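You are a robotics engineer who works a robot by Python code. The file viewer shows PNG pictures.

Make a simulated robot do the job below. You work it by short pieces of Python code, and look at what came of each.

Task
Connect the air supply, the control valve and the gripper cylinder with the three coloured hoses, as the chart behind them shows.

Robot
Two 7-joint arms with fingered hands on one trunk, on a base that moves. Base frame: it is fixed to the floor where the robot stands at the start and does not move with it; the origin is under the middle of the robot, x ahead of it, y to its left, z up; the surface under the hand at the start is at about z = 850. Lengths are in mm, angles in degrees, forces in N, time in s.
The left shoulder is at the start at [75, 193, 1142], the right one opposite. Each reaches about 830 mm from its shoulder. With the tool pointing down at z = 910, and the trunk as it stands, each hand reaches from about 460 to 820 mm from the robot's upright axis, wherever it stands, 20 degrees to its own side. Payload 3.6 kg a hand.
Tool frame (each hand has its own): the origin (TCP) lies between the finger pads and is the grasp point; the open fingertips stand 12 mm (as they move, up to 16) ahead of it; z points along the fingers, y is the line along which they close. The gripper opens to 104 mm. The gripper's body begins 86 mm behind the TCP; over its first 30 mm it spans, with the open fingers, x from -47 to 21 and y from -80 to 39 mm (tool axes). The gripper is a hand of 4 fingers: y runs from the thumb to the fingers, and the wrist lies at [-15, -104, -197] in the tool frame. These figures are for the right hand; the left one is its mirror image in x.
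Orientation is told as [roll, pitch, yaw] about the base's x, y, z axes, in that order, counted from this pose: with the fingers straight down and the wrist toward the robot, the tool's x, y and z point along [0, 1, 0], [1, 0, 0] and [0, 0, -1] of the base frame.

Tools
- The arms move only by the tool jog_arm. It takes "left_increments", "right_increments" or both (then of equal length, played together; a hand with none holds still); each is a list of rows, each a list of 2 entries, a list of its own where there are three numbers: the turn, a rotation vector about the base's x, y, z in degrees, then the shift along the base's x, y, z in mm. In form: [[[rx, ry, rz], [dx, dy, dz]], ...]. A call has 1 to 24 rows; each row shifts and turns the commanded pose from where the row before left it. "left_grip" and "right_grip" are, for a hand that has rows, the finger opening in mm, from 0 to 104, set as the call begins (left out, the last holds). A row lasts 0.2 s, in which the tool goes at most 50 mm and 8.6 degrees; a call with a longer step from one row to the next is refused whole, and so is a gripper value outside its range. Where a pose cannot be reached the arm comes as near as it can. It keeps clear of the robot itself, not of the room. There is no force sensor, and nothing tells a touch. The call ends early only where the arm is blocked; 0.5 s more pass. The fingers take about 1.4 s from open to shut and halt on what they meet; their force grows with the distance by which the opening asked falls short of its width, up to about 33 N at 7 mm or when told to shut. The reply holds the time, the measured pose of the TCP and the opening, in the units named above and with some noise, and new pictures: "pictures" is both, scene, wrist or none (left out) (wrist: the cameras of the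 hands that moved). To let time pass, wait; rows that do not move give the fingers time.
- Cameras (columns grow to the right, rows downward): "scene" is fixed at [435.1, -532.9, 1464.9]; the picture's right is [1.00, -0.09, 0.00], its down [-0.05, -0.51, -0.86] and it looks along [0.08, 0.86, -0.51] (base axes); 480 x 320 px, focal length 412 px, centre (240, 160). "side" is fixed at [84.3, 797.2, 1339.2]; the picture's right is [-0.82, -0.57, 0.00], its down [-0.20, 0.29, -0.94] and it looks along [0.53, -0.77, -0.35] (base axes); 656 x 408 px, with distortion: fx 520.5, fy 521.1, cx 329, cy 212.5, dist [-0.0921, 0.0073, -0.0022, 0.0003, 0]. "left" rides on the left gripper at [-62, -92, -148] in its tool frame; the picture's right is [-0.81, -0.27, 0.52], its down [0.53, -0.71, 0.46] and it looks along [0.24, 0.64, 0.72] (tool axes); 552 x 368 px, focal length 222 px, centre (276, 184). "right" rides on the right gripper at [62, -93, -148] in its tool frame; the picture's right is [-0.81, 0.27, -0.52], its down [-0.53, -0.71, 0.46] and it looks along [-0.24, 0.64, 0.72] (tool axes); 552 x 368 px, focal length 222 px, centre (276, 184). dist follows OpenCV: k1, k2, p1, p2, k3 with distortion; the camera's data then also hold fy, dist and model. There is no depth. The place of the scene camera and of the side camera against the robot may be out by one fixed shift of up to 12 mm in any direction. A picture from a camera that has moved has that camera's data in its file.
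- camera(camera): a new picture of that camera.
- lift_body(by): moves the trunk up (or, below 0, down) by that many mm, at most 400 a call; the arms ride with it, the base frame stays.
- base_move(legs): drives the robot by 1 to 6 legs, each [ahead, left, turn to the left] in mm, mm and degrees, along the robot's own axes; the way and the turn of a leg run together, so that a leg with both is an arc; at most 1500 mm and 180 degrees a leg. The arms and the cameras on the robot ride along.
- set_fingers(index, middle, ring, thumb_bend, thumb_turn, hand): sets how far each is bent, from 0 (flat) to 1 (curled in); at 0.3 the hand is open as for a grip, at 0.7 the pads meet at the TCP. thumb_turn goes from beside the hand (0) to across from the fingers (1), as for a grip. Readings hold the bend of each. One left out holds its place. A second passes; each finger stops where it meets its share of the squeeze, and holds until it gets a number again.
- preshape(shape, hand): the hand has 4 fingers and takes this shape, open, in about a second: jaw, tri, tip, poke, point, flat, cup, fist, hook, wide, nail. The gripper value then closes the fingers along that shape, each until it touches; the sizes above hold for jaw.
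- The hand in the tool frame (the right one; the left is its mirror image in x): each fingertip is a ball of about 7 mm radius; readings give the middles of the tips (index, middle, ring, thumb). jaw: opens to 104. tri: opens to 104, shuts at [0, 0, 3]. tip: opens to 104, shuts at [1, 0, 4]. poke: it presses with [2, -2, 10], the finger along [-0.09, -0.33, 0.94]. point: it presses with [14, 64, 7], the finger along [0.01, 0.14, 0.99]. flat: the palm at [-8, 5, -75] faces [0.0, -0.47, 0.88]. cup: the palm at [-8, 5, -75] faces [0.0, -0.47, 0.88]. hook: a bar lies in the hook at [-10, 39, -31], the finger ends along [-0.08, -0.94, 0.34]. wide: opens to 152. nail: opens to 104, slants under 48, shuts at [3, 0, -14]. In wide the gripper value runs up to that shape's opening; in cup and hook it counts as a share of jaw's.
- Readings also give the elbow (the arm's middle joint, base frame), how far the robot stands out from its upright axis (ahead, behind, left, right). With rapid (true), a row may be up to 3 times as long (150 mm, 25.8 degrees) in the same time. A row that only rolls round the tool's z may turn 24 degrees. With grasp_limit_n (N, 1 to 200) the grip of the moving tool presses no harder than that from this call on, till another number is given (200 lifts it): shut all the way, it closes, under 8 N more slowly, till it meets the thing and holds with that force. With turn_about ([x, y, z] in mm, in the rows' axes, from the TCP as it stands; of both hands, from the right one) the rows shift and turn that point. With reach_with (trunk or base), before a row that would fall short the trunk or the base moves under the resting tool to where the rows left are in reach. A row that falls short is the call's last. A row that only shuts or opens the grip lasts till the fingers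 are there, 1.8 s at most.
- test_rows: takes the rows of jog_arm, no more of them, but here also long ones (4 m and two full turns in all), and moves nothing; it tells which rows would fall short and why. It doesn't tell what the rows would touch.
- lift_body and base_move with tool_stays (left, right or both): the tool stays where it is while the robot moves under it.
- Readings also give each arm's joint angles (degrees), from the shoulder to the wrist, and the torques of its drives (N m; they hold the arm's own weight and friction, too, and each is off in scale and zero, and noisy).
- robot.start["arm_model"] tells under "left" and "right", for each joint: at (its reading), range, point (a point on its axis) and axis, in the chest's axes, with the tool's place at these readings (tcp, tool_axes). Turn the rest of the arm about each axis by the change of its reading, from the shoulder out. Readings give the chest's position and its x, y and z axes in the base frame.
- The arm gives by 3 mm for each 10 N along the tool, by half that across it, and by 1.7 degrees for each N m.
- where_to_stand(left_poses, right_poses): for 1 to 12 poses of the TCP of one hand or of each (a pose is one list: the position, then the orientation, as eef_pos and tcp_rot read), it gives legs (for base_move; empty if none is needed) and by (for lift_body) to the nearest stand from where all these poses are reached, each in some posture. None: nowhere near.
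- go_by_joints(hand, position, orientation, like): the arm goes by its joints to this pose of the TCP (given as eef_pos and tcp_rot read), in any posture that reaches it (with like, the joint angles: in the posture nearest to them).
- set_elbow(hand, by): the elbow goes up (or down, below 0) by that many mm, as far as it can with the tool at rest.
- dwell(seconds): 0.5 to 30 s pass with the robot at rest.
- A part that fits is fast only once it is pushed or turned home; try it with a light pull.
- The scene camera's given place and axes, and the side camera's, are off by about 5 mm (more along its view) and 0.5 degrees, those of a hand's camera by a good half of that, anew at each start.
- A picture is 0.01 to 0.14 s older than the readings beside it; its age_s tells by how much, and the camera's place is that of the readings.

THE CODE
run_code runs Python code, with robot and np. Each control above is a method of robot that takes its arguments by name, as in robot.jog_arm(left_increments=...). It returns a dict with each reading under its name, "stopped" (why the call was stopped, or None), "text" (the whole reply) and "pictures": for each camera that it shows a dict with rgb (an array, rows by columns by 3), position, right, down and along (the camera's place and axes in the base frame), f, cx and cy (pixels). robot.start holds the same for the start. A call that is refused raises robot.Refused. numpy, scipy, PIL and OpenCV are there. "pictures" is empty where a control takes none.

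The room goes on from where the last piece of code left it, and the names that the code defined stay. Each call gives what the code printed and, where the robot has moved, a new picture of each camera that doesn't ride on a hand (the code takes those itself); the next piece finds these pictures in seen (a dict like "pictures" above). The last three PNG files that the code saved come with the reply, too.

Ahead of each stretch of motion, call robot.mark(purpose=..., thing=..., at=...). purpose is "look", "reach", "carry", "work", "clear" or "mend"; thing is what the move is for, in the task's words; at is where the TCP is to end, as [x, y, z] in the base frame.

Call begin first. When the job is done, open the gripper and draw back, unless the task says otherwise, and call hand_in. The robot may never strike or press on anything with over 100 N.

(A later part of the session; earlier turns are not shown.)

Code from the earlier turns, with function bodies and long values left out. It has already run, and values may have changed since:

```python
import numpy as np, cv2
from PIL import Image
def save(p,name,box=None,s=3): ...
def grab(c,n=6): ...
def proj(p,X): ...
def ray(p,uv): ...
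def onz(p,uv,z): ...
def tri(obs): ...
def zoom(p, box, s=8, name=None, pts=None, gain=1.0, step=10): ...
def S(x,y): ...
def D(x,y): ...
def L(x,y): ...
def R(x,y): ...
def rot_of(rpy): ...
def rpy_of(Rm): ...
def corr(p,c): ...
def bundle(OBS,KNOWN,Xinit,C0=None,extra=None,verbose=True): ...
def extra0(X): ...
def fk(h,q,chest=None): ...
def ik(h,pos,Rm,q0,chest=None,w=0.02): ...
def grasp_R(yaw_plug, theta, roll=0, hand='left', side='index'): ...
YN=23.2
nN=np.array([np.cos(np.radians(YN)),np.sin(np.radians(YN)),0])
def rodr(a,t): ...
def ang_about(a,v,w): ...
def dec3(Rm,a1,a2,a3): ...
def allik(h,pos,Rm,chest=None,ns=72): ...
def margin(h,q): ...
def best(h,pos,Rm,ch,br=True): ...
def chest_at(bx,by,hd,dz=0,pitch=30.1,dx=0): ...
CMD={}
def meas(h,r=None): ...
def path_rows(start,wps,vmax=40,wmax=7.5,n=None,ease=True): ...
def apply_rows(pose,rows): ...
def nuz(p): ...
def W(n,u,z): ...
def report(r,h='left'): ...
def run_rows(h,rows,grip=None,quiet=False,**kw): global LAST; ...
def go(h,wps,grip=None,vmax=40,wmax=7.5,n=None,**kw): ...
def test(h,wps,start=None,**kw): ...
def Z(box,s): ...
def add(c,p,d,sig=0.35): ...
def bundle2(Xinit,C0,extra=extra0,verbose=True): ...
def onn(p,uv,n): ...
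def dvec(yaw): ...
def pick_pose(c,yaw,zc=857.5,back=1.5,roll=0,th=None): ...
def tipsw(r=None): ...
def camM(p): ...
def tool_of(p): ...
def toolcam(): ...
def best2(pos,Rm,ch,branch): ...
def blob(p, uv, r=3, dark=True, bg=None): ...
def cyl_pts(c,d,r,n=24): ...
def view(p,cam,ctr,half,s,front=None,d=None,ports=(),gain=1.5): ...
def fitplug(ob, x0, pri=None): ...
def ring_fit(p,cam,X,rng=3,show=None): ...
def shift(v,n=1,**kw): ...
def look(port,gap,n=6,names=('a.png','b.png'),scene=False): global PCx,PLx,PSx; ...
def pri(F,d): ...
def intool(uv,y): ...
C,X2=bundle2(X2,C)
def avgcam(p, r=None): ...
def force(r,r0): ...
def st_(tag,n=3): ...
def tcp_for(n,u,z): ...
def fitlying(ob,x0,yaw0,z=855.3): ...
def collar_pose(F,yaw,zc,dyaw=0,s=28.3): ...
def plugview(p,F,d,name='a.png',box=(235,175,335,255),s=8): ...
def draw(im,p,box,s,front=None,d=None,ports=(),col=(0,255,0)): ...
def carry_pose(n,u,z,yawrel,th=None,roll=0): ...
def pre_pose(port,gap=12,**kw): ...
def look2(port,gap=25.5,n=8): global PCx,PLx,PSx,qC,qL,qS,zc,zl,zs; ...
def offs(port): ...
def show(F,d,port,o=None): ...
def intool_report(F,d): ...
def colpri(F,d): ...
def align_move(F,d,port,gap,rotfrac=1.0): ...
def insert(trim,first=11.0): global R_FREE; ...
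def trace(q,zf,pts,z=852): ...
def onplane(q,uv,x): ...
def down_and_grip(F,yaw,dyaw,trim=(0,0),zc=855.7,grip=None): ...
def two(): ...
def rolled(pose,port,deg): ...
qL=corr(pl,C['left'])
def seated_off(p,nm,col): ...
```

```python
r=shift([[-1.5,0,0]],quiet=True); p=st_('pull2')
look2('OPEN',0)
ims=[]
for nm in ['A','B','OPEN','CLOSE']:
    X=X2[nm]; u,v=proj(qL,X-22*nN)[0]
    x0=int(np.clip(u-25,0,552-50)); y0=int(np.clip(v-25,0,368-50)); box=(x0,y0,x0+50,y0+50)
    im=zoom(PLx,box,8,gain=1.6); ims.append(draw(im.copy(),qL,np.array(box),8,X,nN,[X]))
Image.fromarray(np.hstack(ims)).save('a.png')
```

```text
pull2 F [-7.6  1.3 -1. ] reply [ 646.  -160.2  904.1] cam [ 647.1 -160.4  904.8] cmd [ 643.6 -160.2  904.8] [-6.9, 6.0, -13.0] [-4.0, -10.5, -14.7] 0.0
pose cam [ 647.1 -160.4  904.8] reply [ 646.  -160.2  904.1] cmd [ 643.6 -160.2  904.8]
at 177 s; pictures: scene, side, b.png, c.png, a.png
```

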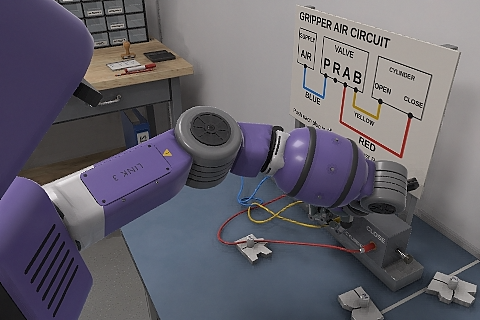

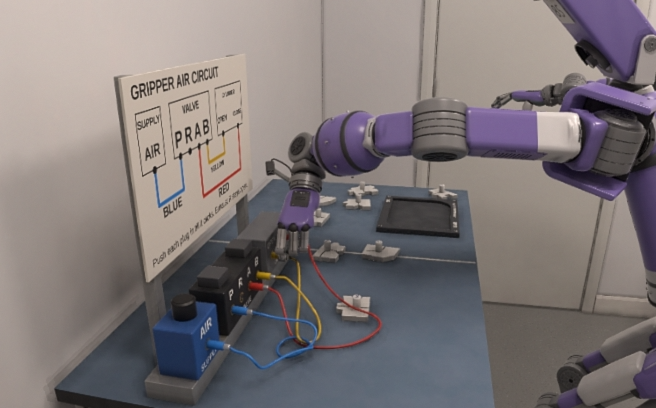

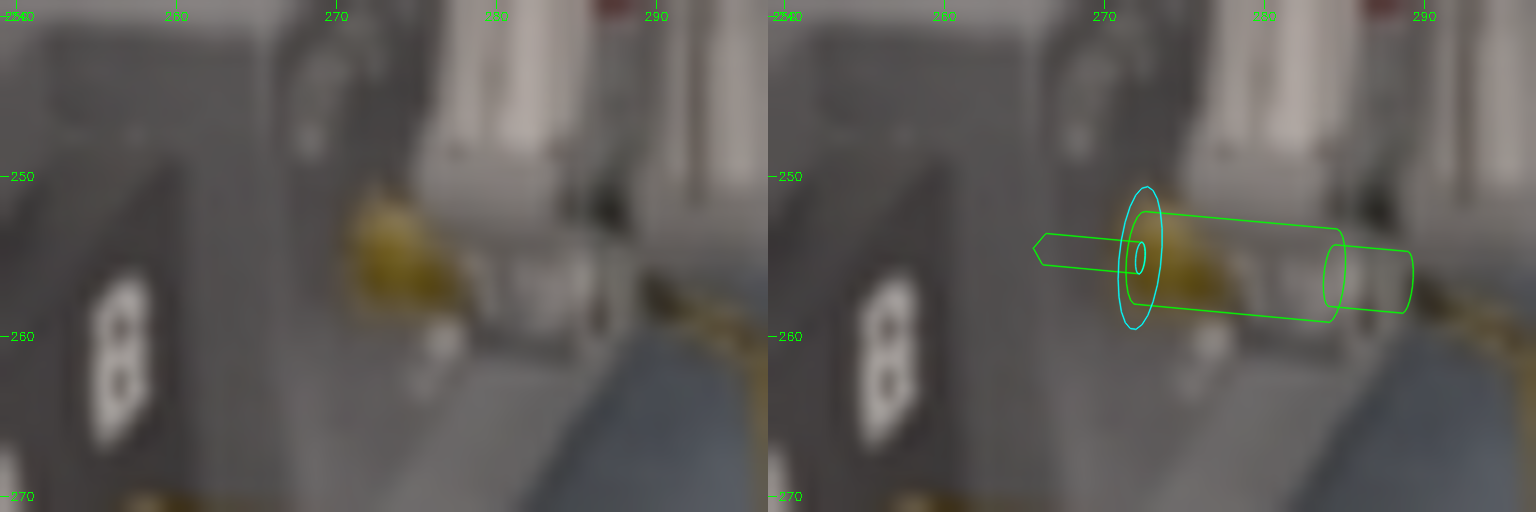

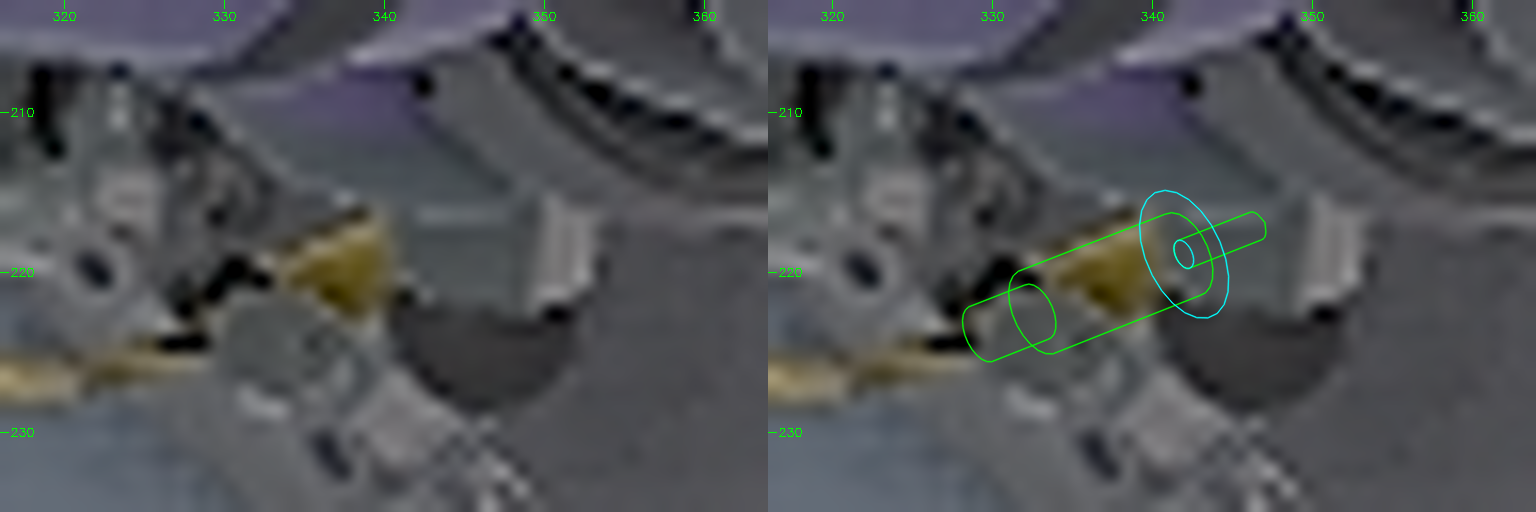

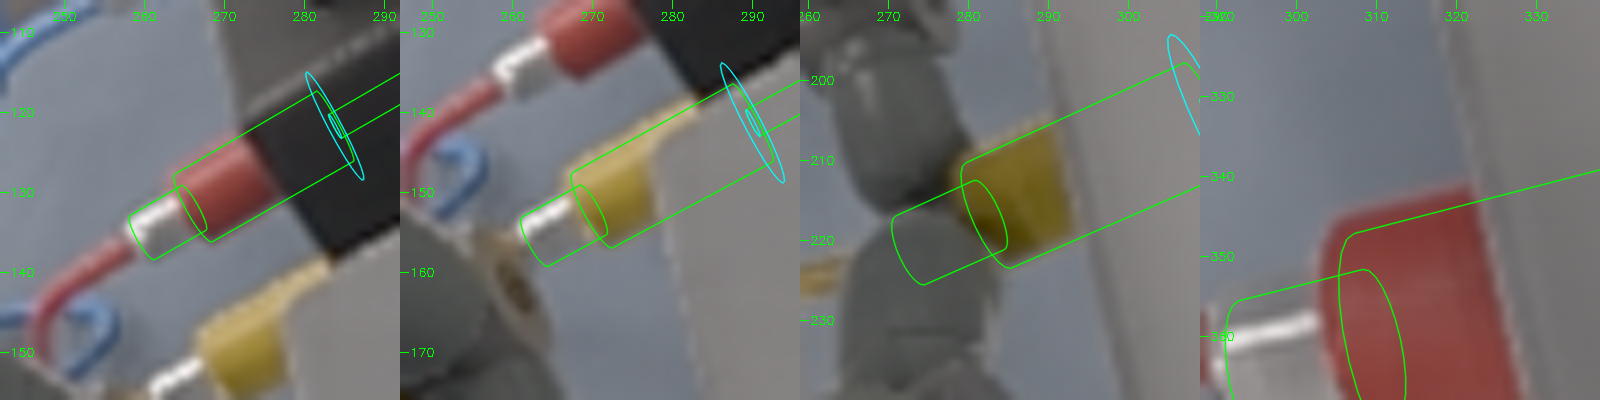

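```python
pc,Rc=CMD['left']; up=(pc+W(-4,0,32),Rc)
end=(W(440,-120,1000),grasp_R(YN-25,12,3)); midE=(W(590,-152,975),grasp_R(YN-2,8,5))
test('left',[up,midE,end])
robot.mark(purpose='clear',thing='yellow hose plug in port OPEN',at=end[0].tolist())
r=shift([[0,0,0]],grip=20,quiet=True)
r=go('left',[up],n=2,quiet=True)
r=go('left',[midE,end],grip=60)
pl=avgcam(grab('left',6)); PSx=grab('side',8); PCx=grab('scene',8)
qS=corr(PSx,C['side']); qC=corr(PCx,C['scene'])
bS=(195,220,315,365); bC=(245,140,395,265)
i1=zoom(PSx,bS,6,gain=1.4); i2=zoom(PCx,bC,7,gain=1.4)
j1=i1.copy(); j2=i2.copy()
for nm in ['AIR','P','A','B','OPEN','CLOSE']:
    draw(j1,qS,np.array(bS),6,X2[nm],nN); draw(j2,qC,np.array(bC),7,X2[nm],nN)
Image.fromarray(np.hstack([i1,j1])).save('a.png'); Image.fromarray(np.hstack([i2,j2])).save('b.png')
Image.fromarray(pl['rgb']).resize((1380,920),Image.BICUBIC).save('c.png')
```

```text
8 rows: every row is in reach
left fingertips at the last pose, as now bent (base frame): [[455.0, 68.0, 1014.0], [429.0, 58.0, 1055.0], [412.0, 57.0, 1058.0], [451.0, 52.0, 1014.0]]
t 181.2 stop None nuz [ 439.3 -120.2  999. ] err(nuz) [-0.7 -0.2 -1. ] roterr [ 0.1 -0.4 -0. ] gap 60.0
  q [-44.4, 74.0, 85.5, 138.7, 53.5, -113.0, 118.9] elbow [ 182.8   37.7 1128.4] tips [[-0.2, 37.3, -5.5], [8.7, -4.3, -46.7], [25.7, -6.4, -56.1], [-0.2, -37.6, -6.0]] bend [0.5, 0.93, 0.95, 0.38, 1.0]
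pose cam [ 438.7 -119.3  999.5] reply [ 439.3 -120.2  999. ] cmd [ 440. -120. 1000.]
at 181 s; pictures: scene, side, a.png, c.png
```

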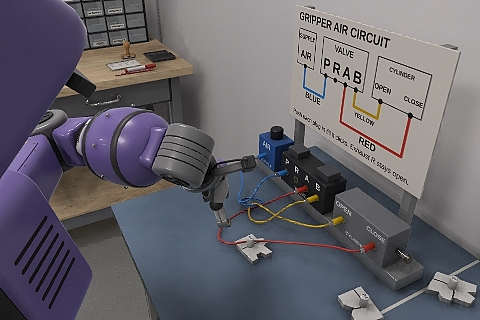

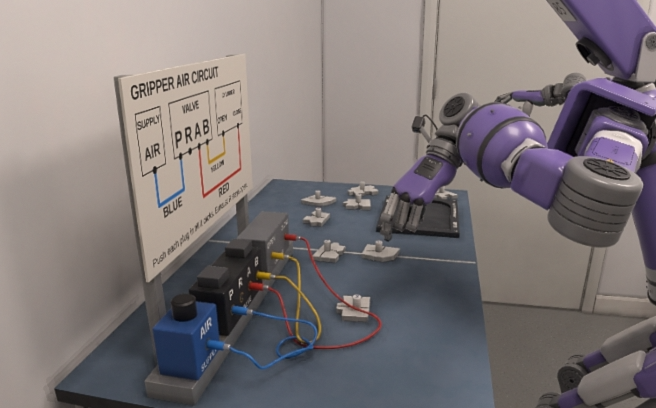

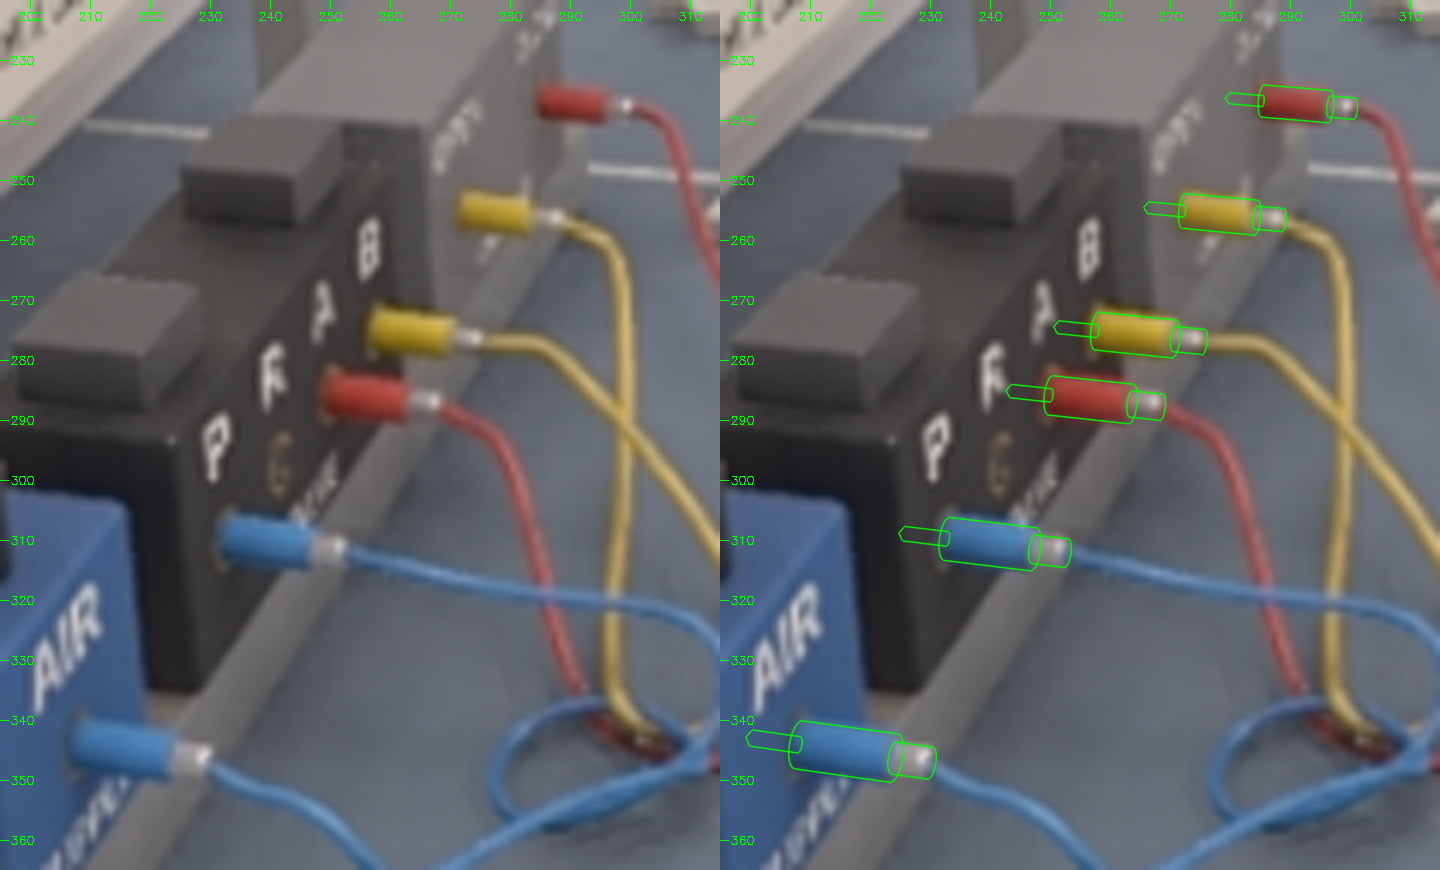

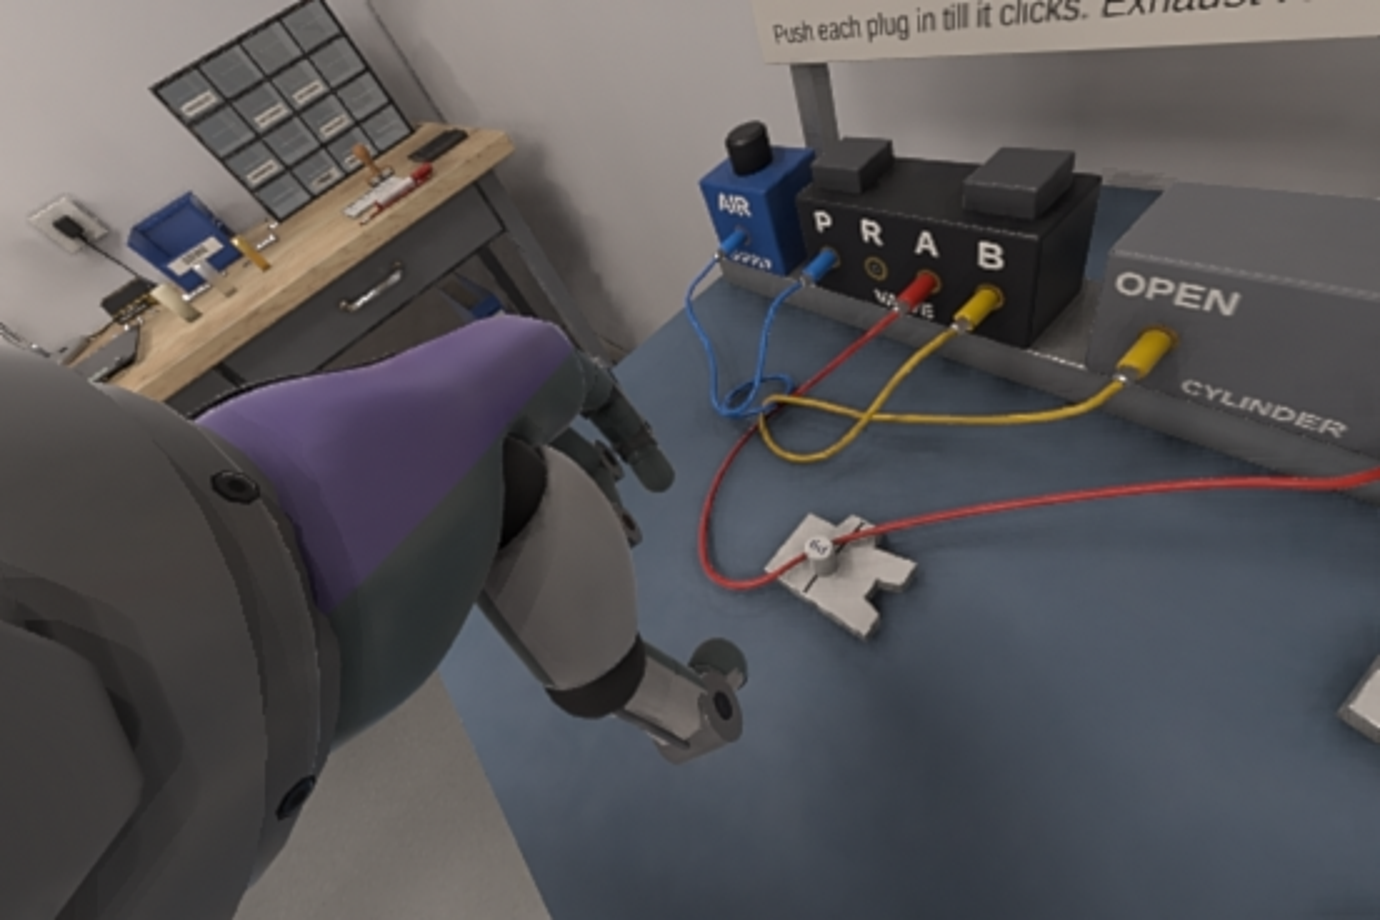

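```python
st=robot.start['pictures']; print(list(st))
s0=st['scene']['rgb']; d0=st['side']['rgb']
Image.fromarray(np.hstack([cv2.resize(x[130:320,130:480],None,fx=2.4,fy=2.4,interpolation=cv2.INTER_CUBIC) for x in (s0,PCx['rgb'])])).save('a.png')
Image.fromarray(np.hstack([cv2.resize(x[170:408,130:500],None,fx=2.2,fy=2.2,interpolation=cv2.INTER_CUBIC) for x in (d0,PSx['rgb'])])).save('b.png')
zoom(PCx,(280,0,470,205),5,'c.png')
```

```text
['scene', 'right', 'left', 'side']
at 181 s; pictures: a.png, b.png, c.png
```

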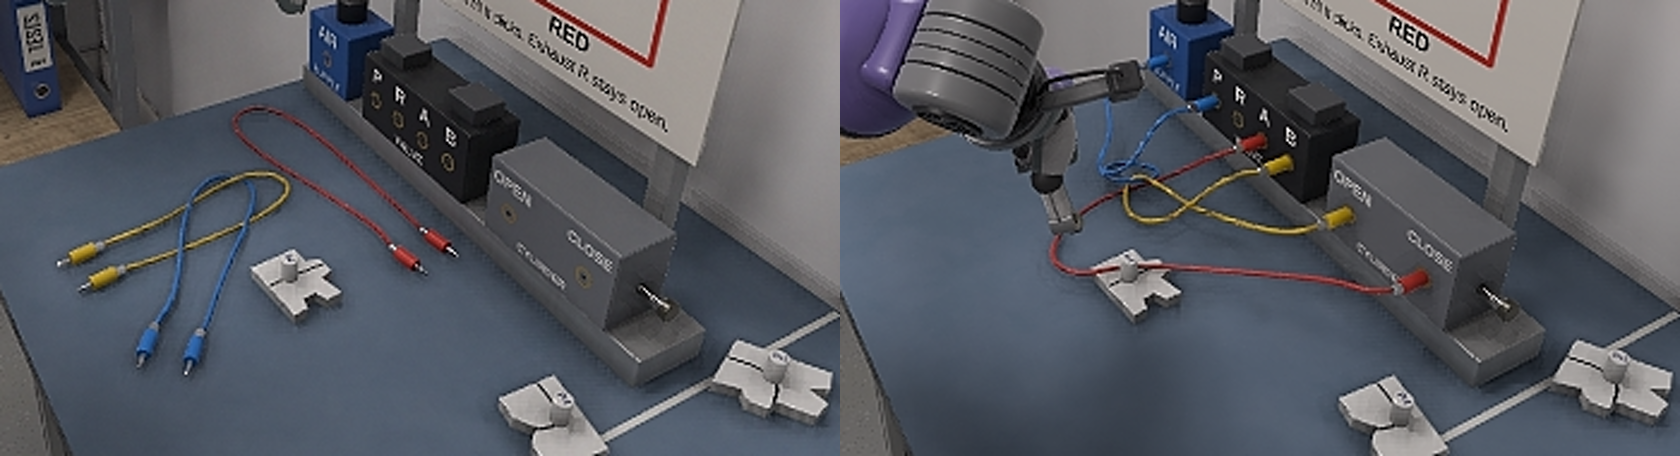

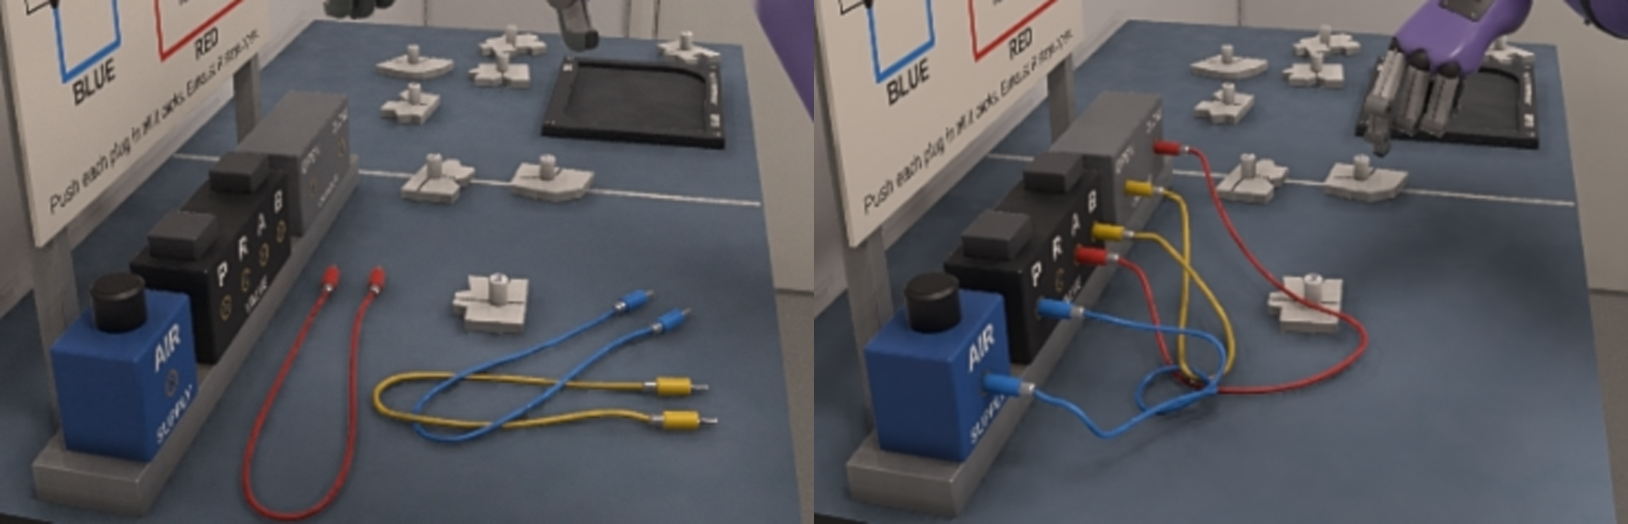

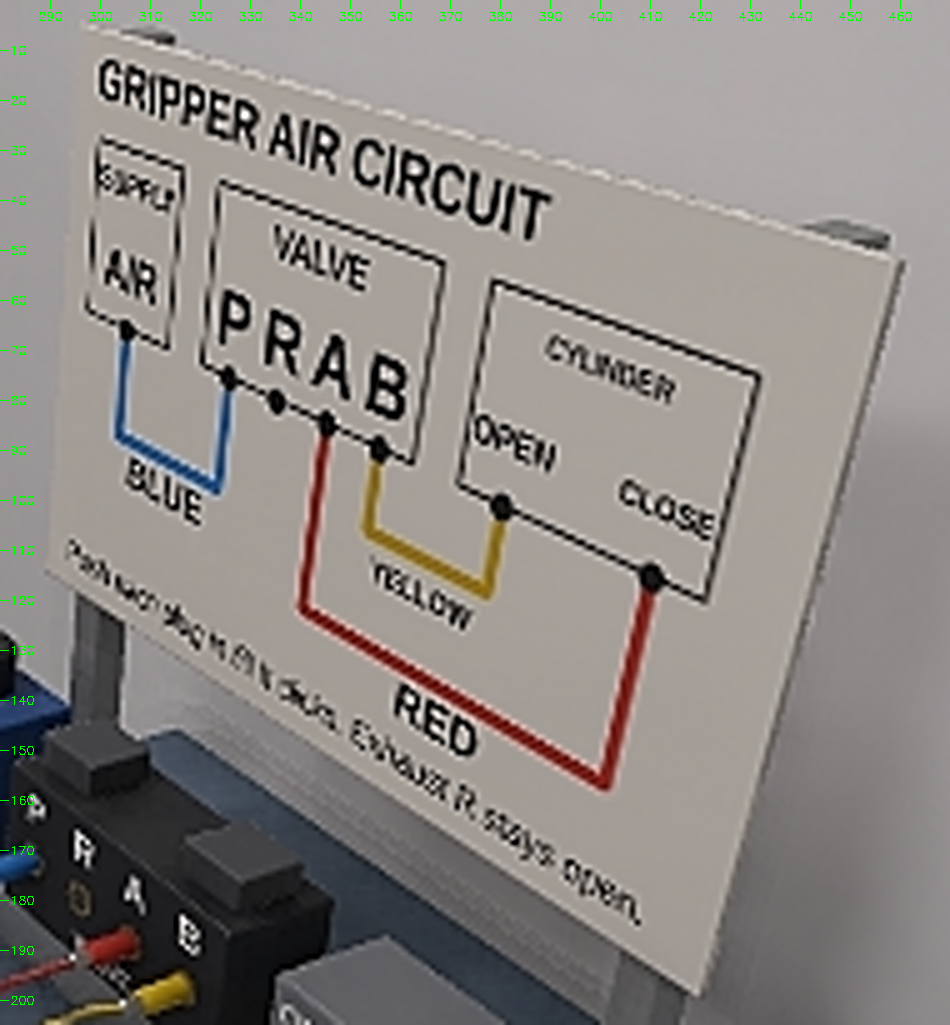

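Request:
hand_in()

```text
Handed in.
```

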